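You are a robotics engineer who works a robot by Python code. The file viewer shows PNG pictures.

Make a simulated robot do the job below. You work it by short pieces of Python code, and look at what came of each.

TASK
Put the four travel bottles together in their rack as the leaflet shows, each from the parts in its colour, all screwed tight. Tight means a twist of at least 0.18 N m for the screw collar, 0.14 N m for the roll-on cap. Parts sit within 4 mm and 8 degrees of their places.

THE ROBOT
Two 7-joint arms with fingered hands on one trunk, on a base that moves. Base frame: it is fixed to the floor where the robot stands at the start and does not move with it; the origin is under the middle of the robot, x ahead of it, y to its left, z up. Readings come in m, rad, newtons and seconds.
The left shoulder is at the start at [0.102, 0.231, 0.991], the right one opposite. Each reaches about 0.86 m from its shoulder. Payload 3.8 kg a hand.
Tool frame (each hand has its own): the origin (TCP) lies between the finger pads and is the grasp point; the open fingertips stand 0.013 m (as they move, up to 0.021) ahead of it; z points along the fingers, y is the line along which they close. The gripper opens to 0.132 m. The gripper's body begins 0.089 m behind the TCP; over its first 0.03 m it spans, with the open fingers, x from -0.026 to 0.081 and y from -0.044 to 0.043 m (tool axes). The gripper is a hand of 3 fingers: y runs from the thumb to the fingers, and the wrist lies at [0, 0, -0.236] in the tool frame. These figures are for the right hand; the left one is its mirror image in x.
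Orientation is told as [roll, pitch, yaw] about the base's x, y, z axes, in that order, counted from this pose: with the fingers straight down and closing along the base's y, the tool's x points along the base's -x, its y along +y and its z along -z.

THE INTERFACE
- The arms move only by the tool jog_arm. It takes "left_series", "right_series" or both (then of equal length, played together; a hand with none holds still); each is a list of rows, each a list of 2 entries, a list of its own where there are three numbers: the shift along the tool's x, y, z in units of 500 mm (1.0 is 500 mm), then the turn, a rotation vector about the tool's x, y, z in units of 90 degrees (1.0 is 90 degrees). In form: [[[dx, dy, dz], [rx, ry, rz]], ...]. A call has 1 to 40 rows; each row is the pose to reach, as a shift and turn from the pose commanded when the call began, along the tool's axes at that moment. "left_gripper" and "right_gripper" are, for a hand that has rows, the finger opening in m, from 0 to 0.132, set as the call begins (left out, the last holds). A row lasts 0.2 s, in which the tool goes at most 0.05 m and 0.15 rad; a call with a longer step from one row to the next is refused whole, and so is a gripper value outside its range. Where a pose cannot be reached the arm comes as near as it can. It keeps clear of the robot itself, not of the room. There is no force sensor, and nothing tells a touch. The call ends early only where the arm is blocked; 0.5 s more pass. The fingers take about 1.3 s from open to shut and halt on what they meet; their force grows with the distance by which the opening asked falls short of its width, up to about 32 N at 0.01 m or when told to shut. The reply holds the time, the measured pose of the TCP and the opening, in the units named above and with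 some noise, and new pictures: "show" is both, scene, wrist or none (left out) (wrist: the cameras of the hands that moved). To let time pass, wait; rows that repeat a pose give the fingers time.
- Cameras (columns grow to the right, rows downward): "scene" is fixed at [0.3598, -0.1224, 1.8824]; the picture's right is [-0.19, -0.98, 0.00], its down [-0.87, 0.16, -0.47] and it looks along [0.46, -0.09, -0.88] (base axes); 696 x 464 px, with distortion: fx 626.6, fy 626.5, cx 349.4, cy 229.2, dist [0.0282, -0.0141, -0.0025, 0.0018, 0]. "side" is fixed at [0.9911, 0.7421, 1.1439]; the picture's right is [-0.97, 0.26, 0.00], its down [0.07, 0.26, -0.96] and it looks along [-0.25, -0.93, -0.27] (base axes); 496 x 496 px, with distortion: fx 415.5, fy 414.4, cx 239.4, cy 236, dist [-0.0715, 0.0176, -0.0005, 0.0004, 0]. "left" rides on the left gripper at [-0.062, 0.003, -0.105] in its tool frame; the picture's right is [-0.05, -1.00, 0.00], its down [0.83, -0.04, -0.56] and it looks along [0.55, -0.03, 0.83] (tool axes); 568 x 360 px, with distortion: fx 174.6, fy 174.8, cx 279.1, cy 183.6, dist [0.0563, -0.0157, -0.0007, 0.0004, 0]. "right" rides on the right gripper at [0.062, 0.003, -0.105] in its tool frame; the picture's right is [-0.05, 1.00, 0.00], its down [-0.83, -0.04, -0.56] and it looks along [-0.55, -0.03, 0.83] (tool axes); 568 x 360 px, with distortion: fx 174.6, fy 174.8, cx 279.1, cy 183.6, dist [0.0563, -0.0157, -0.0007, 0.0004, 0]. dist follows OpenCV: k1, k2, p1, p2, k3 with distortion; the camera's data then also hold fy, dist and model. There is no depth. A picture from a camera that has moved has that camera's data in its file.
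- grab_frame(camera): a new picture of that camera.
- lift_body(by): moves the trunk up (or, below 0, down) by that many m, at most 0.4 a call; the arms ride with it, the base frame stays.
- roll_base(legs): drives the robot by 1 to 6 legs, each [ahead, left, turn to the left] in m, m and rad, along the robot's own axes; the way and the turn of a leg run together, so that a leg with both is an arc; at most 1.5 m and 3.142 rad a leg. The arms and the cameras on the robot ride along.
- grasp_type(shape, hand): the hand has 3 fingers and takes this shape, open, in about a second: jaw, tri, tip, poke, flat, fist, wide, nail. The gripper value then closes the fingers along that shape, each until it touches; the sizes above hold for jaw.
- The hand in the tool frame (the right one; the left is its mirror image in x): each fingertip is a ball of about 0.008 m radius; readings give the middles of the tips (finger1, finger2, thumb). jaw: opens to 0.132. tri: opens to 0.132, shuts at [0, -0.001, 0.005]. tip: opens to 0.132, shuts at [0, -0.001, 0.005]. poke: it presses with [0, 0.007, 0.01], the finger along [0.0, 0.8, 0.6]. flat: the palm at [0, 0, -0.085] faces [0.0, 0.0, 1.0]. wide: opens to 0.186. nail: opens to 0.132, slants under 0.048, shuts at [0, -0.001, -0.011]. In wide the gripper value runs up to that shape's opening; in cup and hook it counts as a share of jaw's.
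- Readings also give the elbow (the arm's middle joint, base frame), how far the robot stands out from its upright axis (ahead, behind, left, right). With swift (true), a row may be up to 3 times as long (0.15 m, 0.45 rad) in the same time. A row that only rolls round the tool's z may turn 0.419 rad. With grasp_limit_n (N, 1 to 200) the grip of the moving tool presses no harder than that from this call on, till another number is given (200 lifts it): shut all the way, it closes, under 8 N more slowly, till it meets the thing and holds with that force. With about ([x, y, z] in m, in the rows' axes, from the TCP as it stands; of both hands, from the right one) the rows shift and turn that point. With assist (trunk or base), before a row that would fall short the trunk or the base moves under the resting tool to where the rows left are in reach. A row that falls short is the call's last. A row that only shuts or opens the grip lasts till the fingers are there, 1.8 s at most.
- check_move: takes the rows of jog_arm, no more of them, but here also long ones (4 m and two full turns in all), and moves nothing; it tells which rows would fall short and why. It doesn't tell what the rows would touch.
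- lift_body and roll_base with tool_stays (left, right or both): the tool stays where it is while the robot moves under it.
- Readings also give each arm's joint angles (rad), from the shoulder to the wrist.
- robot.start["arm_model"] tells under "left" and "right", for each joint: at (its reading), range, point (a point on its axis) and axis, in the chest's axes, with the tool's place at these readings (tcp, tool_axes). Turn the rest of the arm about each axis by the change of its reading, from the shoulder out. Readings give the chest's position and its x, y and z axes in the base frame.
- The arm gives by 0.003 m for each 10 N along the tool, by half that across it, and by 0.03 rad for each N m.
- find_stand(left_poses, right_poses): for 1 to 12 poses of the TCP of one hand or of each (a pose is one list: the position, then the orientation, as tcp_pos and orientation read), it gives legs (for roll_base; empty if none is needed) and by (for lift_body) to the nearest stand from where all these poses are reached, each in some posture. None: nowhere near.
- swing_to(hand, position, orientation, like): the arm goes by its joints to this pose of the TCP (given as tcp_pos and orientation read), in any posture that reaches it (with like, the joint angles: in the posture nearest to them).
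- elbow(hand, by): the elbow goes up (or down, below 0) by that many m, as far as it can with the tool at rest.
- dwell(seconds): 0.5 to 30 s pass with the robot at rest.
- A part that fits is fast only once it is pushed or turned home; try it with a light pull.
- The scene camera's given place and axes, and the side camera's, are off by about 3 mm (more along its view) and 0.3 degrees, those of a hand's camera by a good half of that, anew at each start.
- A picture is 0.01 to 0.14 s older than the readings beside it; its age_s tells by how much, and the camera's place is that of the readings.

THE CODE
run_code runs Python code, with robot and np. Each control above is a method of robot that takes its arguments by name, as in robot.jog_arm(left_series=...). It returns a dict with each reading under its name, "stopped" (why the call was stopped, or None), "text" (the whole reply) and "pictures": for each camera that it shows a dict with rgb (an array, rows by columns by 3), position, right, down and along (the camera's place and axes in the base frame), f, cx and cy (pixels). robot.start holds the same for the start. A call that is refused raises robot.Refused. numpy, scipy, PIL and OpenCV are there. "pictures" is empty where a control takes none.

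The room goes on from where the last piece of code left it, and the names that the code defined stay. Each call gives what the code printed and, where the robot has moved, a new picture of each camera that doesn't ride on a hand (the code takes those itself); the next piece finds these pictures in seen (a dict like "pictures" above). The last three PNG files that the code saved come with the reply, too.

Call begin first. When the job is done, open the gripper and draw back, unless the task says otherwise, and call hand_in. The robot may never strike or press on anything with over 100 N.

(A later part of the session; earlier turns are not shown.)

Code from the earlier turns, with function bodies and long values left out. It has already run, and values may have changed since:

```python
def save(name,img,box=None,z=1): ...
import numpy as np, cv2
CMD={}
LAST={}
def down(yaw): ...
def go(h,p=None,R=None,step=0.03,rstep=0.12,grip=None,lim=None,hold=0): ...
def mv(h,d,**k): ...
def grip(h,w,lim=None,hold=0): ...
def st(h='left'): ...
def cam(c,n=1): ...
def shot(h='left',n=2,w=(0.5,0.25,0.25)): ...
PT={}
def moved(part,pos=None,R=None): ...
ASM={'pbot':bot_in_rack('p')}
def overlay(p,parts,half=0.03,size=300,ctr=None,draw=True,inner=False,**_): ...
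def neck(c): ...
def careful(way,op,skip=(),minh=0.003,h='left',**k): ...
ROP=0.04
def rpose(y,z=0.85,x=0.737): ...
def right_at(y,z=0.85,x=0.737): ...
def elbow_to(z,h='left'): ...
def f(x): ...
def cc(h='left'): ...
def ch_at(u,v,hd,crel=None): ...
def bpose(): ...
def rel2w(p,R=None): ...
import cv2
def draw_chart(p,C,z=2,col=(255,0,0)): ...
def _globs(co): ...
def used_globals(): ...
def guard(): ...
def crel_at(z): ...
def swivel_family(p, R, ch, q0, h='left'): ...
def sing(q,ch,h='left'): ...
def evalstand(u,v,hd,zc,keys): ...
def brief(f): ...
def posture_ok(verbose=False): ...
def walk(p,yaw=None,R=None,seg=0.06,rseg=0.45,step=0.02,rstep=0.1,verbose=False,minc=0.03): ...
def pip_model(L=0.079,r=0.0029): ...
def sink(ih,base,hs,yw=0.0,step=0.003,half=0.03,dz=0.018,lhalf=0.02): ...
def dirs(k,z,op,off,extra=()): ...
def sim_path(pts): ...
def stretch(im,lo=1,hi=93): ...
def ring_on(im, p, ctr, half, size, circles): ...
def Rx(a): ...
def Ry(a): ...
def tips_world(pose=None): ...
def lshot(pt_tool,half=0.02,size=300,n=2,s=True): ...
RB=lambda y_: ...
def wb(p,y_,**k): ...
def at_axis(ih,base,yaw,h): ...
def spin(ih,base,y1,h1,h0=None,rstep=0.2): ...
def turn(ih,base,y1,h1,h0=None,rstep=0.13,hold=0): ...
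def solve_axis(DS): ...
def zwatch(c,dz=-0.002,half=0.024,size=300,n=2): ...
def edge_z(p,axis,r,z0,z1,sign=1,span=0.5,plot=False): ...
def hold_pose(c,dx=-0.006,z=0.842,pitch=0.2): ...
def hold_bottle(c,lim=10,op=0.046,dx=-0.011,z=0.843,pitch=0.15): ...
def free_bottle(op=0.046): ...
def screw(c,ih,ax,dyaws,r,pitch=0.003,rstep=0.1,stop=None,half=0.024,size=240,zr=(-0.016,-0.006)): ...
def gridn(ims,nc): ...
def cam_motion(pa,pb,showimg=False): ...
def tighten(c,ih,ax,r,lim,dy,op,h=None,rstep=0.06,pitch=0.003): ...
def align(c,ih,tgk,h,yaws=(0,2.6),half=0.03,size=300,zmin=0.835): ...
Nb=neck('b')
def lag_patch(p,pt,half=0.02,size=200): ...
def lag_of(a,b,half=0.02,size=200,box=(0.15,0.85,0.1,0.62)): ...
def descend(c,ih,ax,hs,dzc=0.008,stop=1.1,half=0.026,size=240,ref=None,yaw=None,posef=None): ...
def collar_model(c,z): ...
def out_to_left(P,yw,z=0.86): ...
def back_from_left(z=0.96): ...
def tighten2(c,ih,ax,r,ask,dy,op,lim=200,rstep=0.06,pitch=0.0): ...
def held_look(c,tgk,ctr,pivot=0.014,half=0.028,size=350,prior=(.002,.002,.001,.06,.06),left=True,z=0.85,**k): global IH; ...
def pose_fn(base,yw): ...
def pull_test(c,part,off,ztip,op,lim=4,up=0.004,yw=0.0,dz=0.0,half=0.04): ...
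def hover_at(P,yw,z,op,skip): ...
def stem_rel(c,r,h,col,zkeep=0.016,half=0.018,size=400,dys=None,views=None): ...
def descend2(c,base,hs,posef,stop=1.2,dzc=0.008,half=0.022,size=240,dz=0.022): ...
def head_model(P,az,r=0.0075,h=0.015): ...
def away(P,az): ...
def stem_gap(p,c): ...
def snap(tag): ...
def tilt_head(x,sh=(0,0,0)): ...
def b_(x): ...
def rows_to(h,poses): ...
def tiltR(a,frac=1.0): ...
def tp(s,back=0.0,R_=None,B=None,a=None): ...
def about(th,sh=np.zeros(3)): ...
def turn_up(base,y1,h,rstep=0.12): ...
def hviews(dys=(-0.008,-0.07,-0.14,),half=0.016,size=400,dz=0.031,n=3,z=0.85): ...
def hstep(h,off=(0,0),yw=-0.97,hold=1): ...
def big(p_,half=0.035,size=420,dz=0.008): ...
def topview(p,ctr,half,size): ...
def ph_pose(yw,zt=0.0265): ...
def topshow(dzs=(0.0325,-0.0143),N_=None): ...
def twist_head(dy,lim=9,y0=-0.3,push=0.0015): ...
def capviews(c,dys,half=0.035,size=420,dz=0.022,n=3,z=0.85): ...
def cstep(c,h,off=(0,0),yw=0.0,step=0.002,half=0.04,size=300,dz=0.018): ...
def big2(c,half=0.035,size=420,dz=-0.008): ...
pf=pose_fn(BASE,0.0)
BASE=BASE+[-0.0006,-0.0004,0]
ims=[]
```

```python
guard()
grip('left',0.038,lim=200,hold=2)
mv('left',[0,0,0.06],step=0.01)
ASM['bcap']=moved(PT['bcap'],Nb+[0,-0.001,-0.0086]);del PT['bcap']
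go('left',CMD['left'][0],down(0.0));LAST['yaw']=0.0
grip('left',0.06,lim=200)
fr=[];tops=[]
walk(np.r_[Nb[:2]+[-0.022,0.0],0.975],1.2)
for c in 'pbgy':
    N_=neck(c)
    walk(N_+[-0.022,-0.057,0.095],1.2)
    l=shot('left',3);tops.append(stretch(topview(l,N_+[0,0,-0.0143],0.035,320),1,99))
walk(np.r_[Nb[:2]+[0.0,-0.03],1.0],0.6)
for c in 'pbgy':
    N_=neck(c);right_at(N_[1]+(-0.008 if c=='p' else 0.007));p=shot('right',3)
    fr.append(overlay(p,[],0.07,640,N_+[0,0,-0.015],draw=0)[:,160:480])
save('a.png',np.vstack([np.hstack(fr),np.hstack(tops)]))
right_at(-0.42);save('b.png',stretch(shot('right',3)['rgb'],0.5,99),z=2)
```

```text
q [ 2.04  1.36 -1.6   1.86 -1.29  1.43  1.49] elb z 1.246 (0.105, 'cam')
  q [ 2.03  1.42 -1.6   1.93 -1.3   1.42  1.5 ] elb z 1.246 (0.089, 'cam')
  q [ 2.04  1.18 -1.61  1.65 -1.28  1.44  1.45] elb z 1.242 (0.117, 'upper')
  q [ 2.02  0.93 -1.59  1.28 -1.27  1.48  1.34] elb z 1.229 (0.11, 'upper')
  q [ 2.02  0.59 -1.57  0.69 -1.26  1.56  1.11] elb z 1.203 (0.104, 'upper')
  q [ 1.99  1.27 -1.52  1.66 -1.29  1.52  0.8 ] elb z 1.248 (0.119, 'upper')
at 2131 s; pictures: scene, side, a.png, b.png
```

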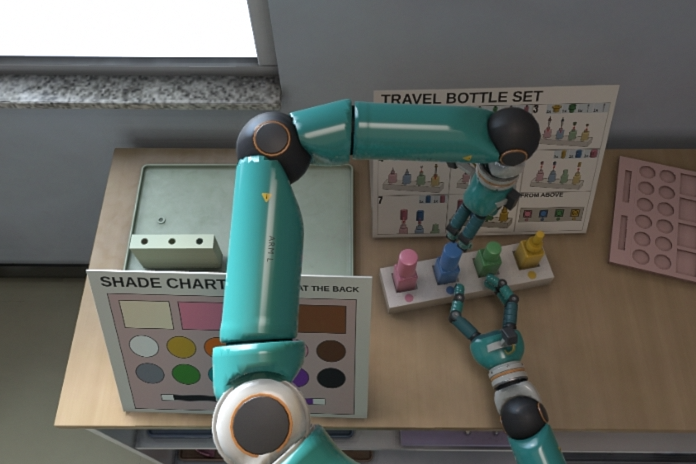

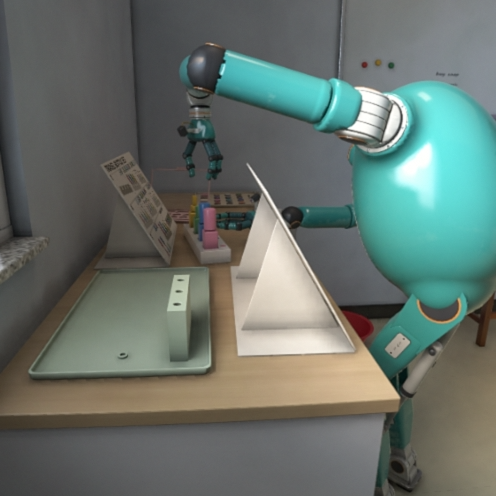

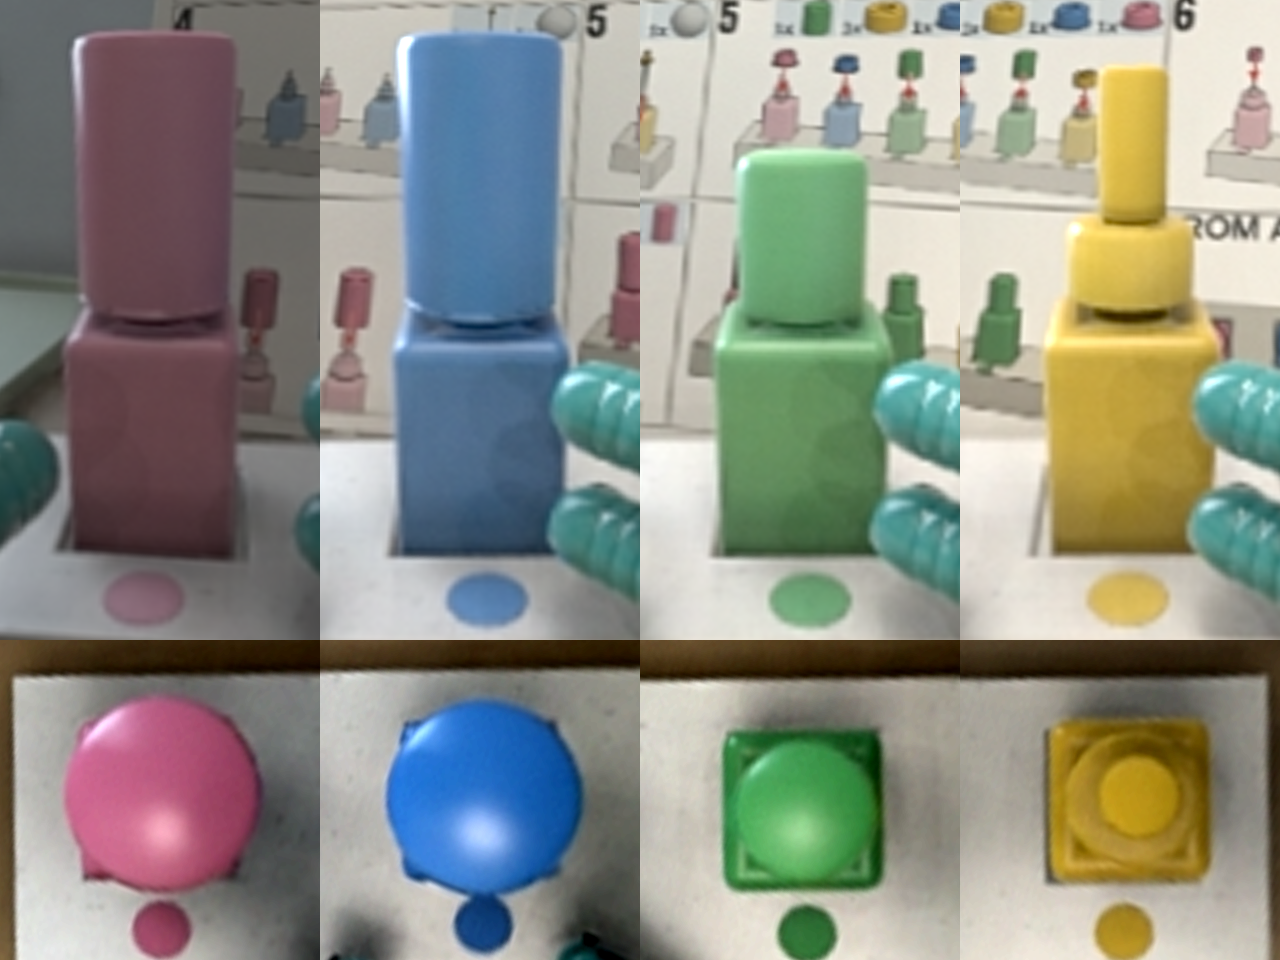

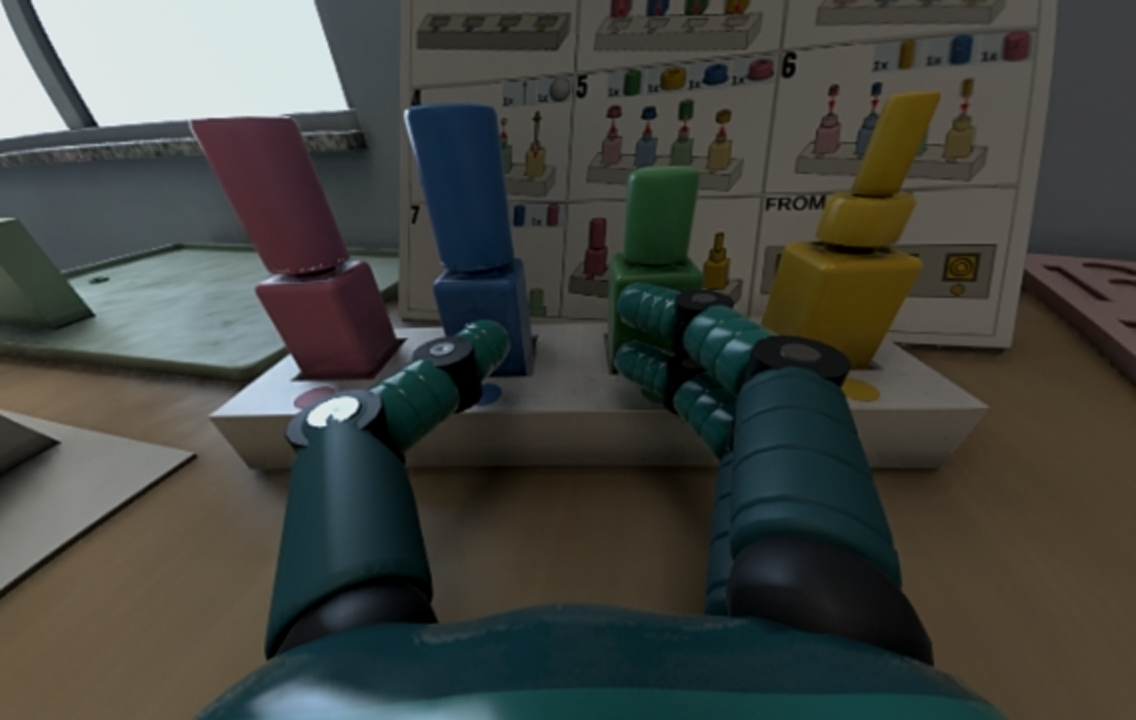

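```python
guard()
walk(np.r_[0.80,-0.39,1.06],0.6)
grip('left',0.11,lim=200)
w=rpose(-0.46,0.88,0.66)
print(careful([w],ROP,h='right',minh=0.006,step=0.02))
grip('right',0.10,lim=200)
st('left');st('right');print(posture_ok(),cc('right'))
robot.dwell(seconds=3)
s1=cam('scene',3);s0=robot.start['pictures']['scene'] if 'scene' in robot.start.get('pictures',{}) else None
if s0 is not None:
    a=np.asarray(s0['rgb']).astype(np.uint8);b=np.asarray(s1['rgb']).astype(np.uint8)
    save('a.png',np.hstack([a,b]))
    g0=cv2.cvtColor(a,cv2.COLOR_RGB2GRAY);g1=cv2.cvtColor(b,cv2.COLOR_RGB2GRAY)
    save('b.png',np.dstack([g0,g1,g1]),z=2)
save('c.png',stretch(shot('right',3)['rgb'],0.5,99),z=2)
```

```text
q [ 2.08  1.34 -1.46  1.64 -1.23  1.65  0.75] elb z 1.262 (0.127, 'fing')
(0.018, 'rack')
left cmd [ 0.8  -0.39  1.06] ori [0.  0.  0.6] err mm [-0.5  0.5 -0.1] mrad [-1. -1.  4.] open 0.1087 q [2.075, 1.34, -1.463, 1.637, -1.232, 1.651, 0.75] elb [0.8155, -0.0918, 1.2594]
right cmd [ 0.66 -0.46  0.88] ori [3.092 1.571 0.   ] err mm [1.2 1.9 0.4] mrad [ 0. -0.  2.] open 0.0982 q [0.754, 0.469, -0.869, 1.806, 0.014, -0.152, 2.168] elb [0.1291, -0.4928, 0.8664]
(True, (0.106, 'tip')) (0.184, 'fing')
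at 2139 s; pictures: scene, side, a.png, b.png, c.png
```

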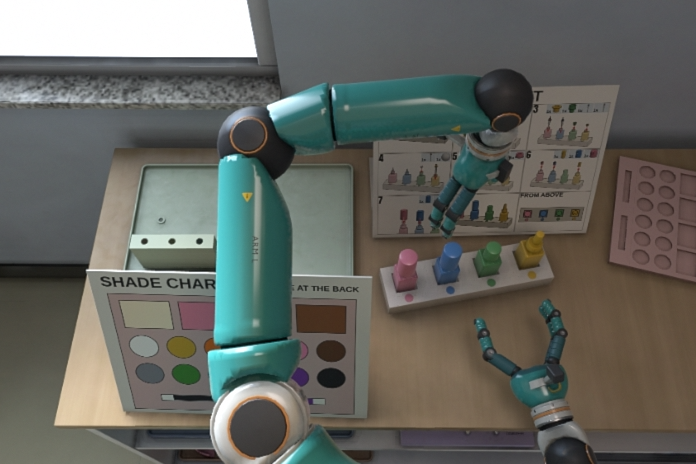

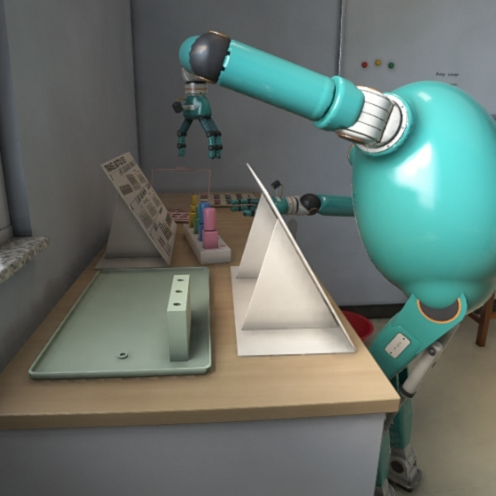

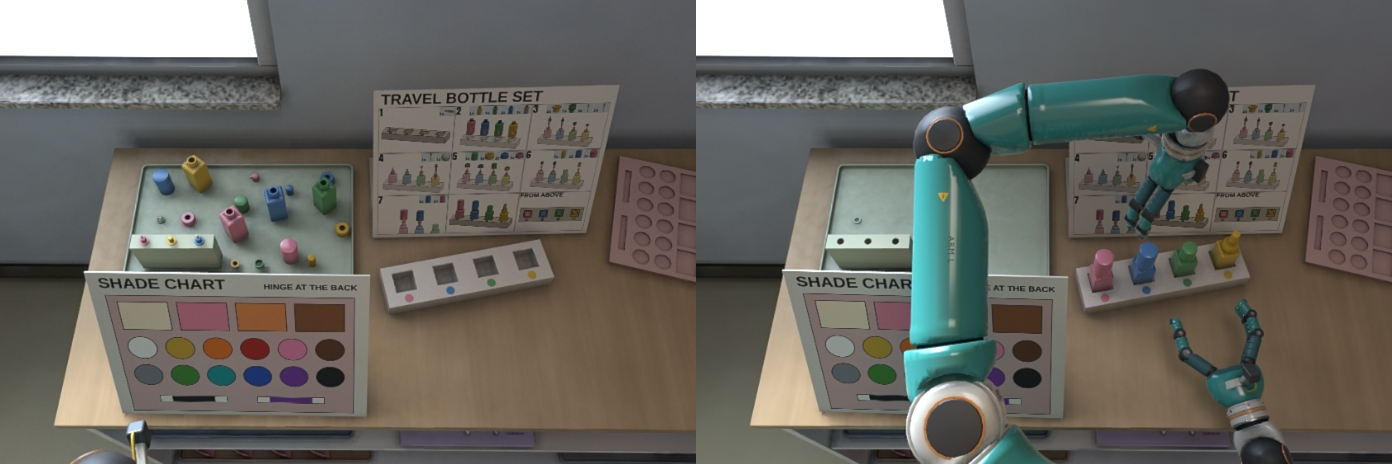

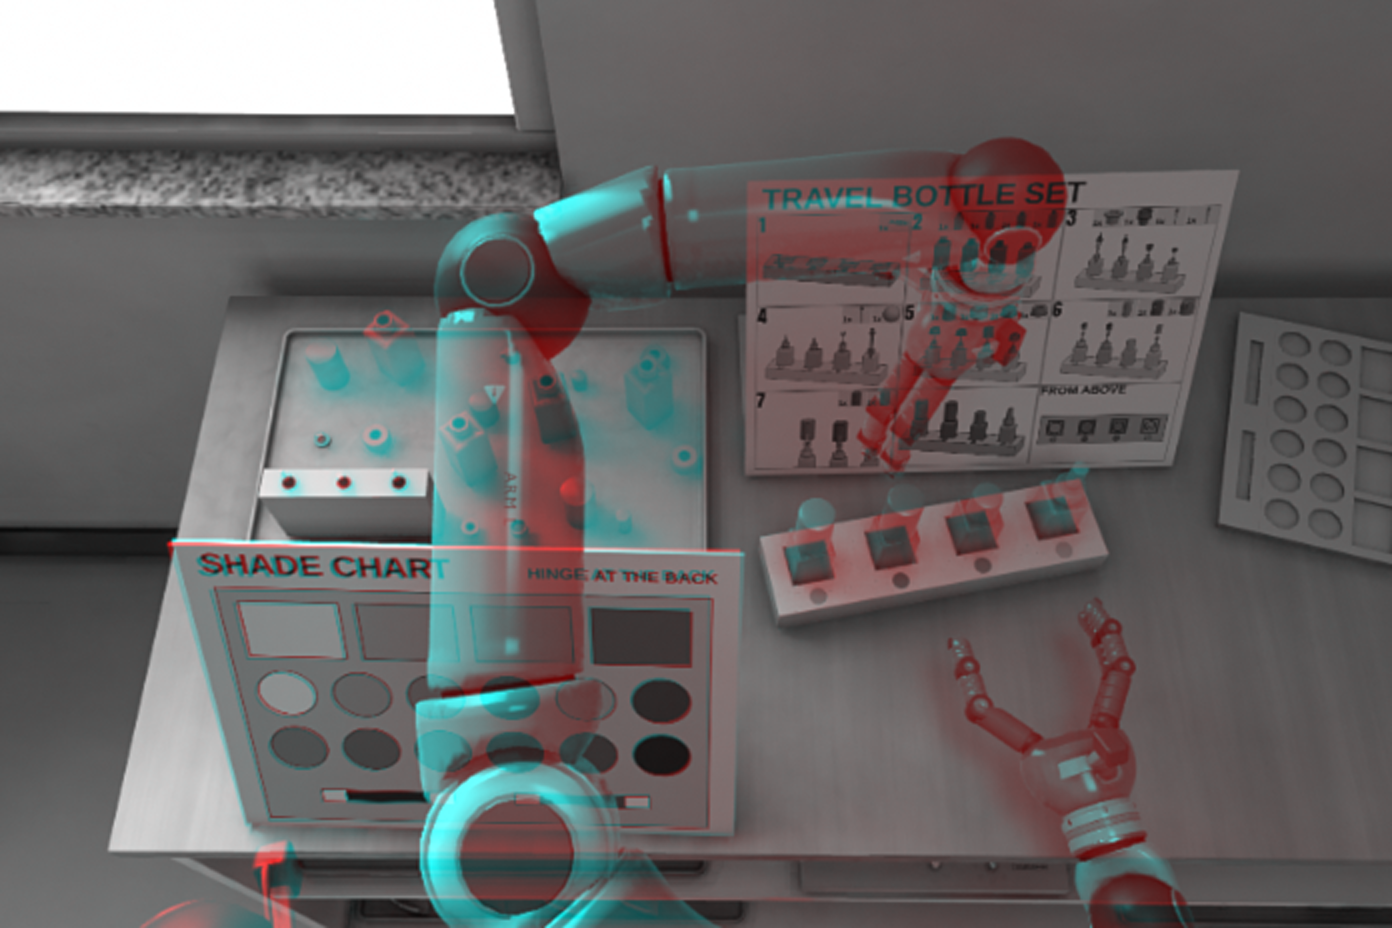

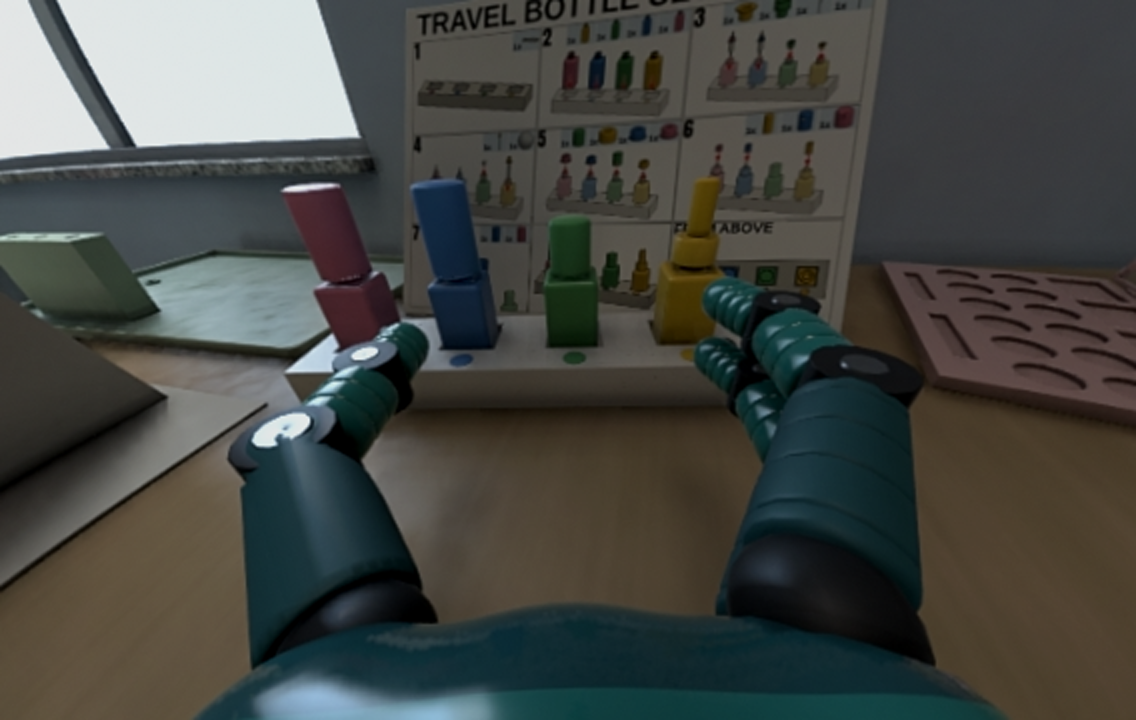

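Request:
hand_in()

```text
Handed in.
```

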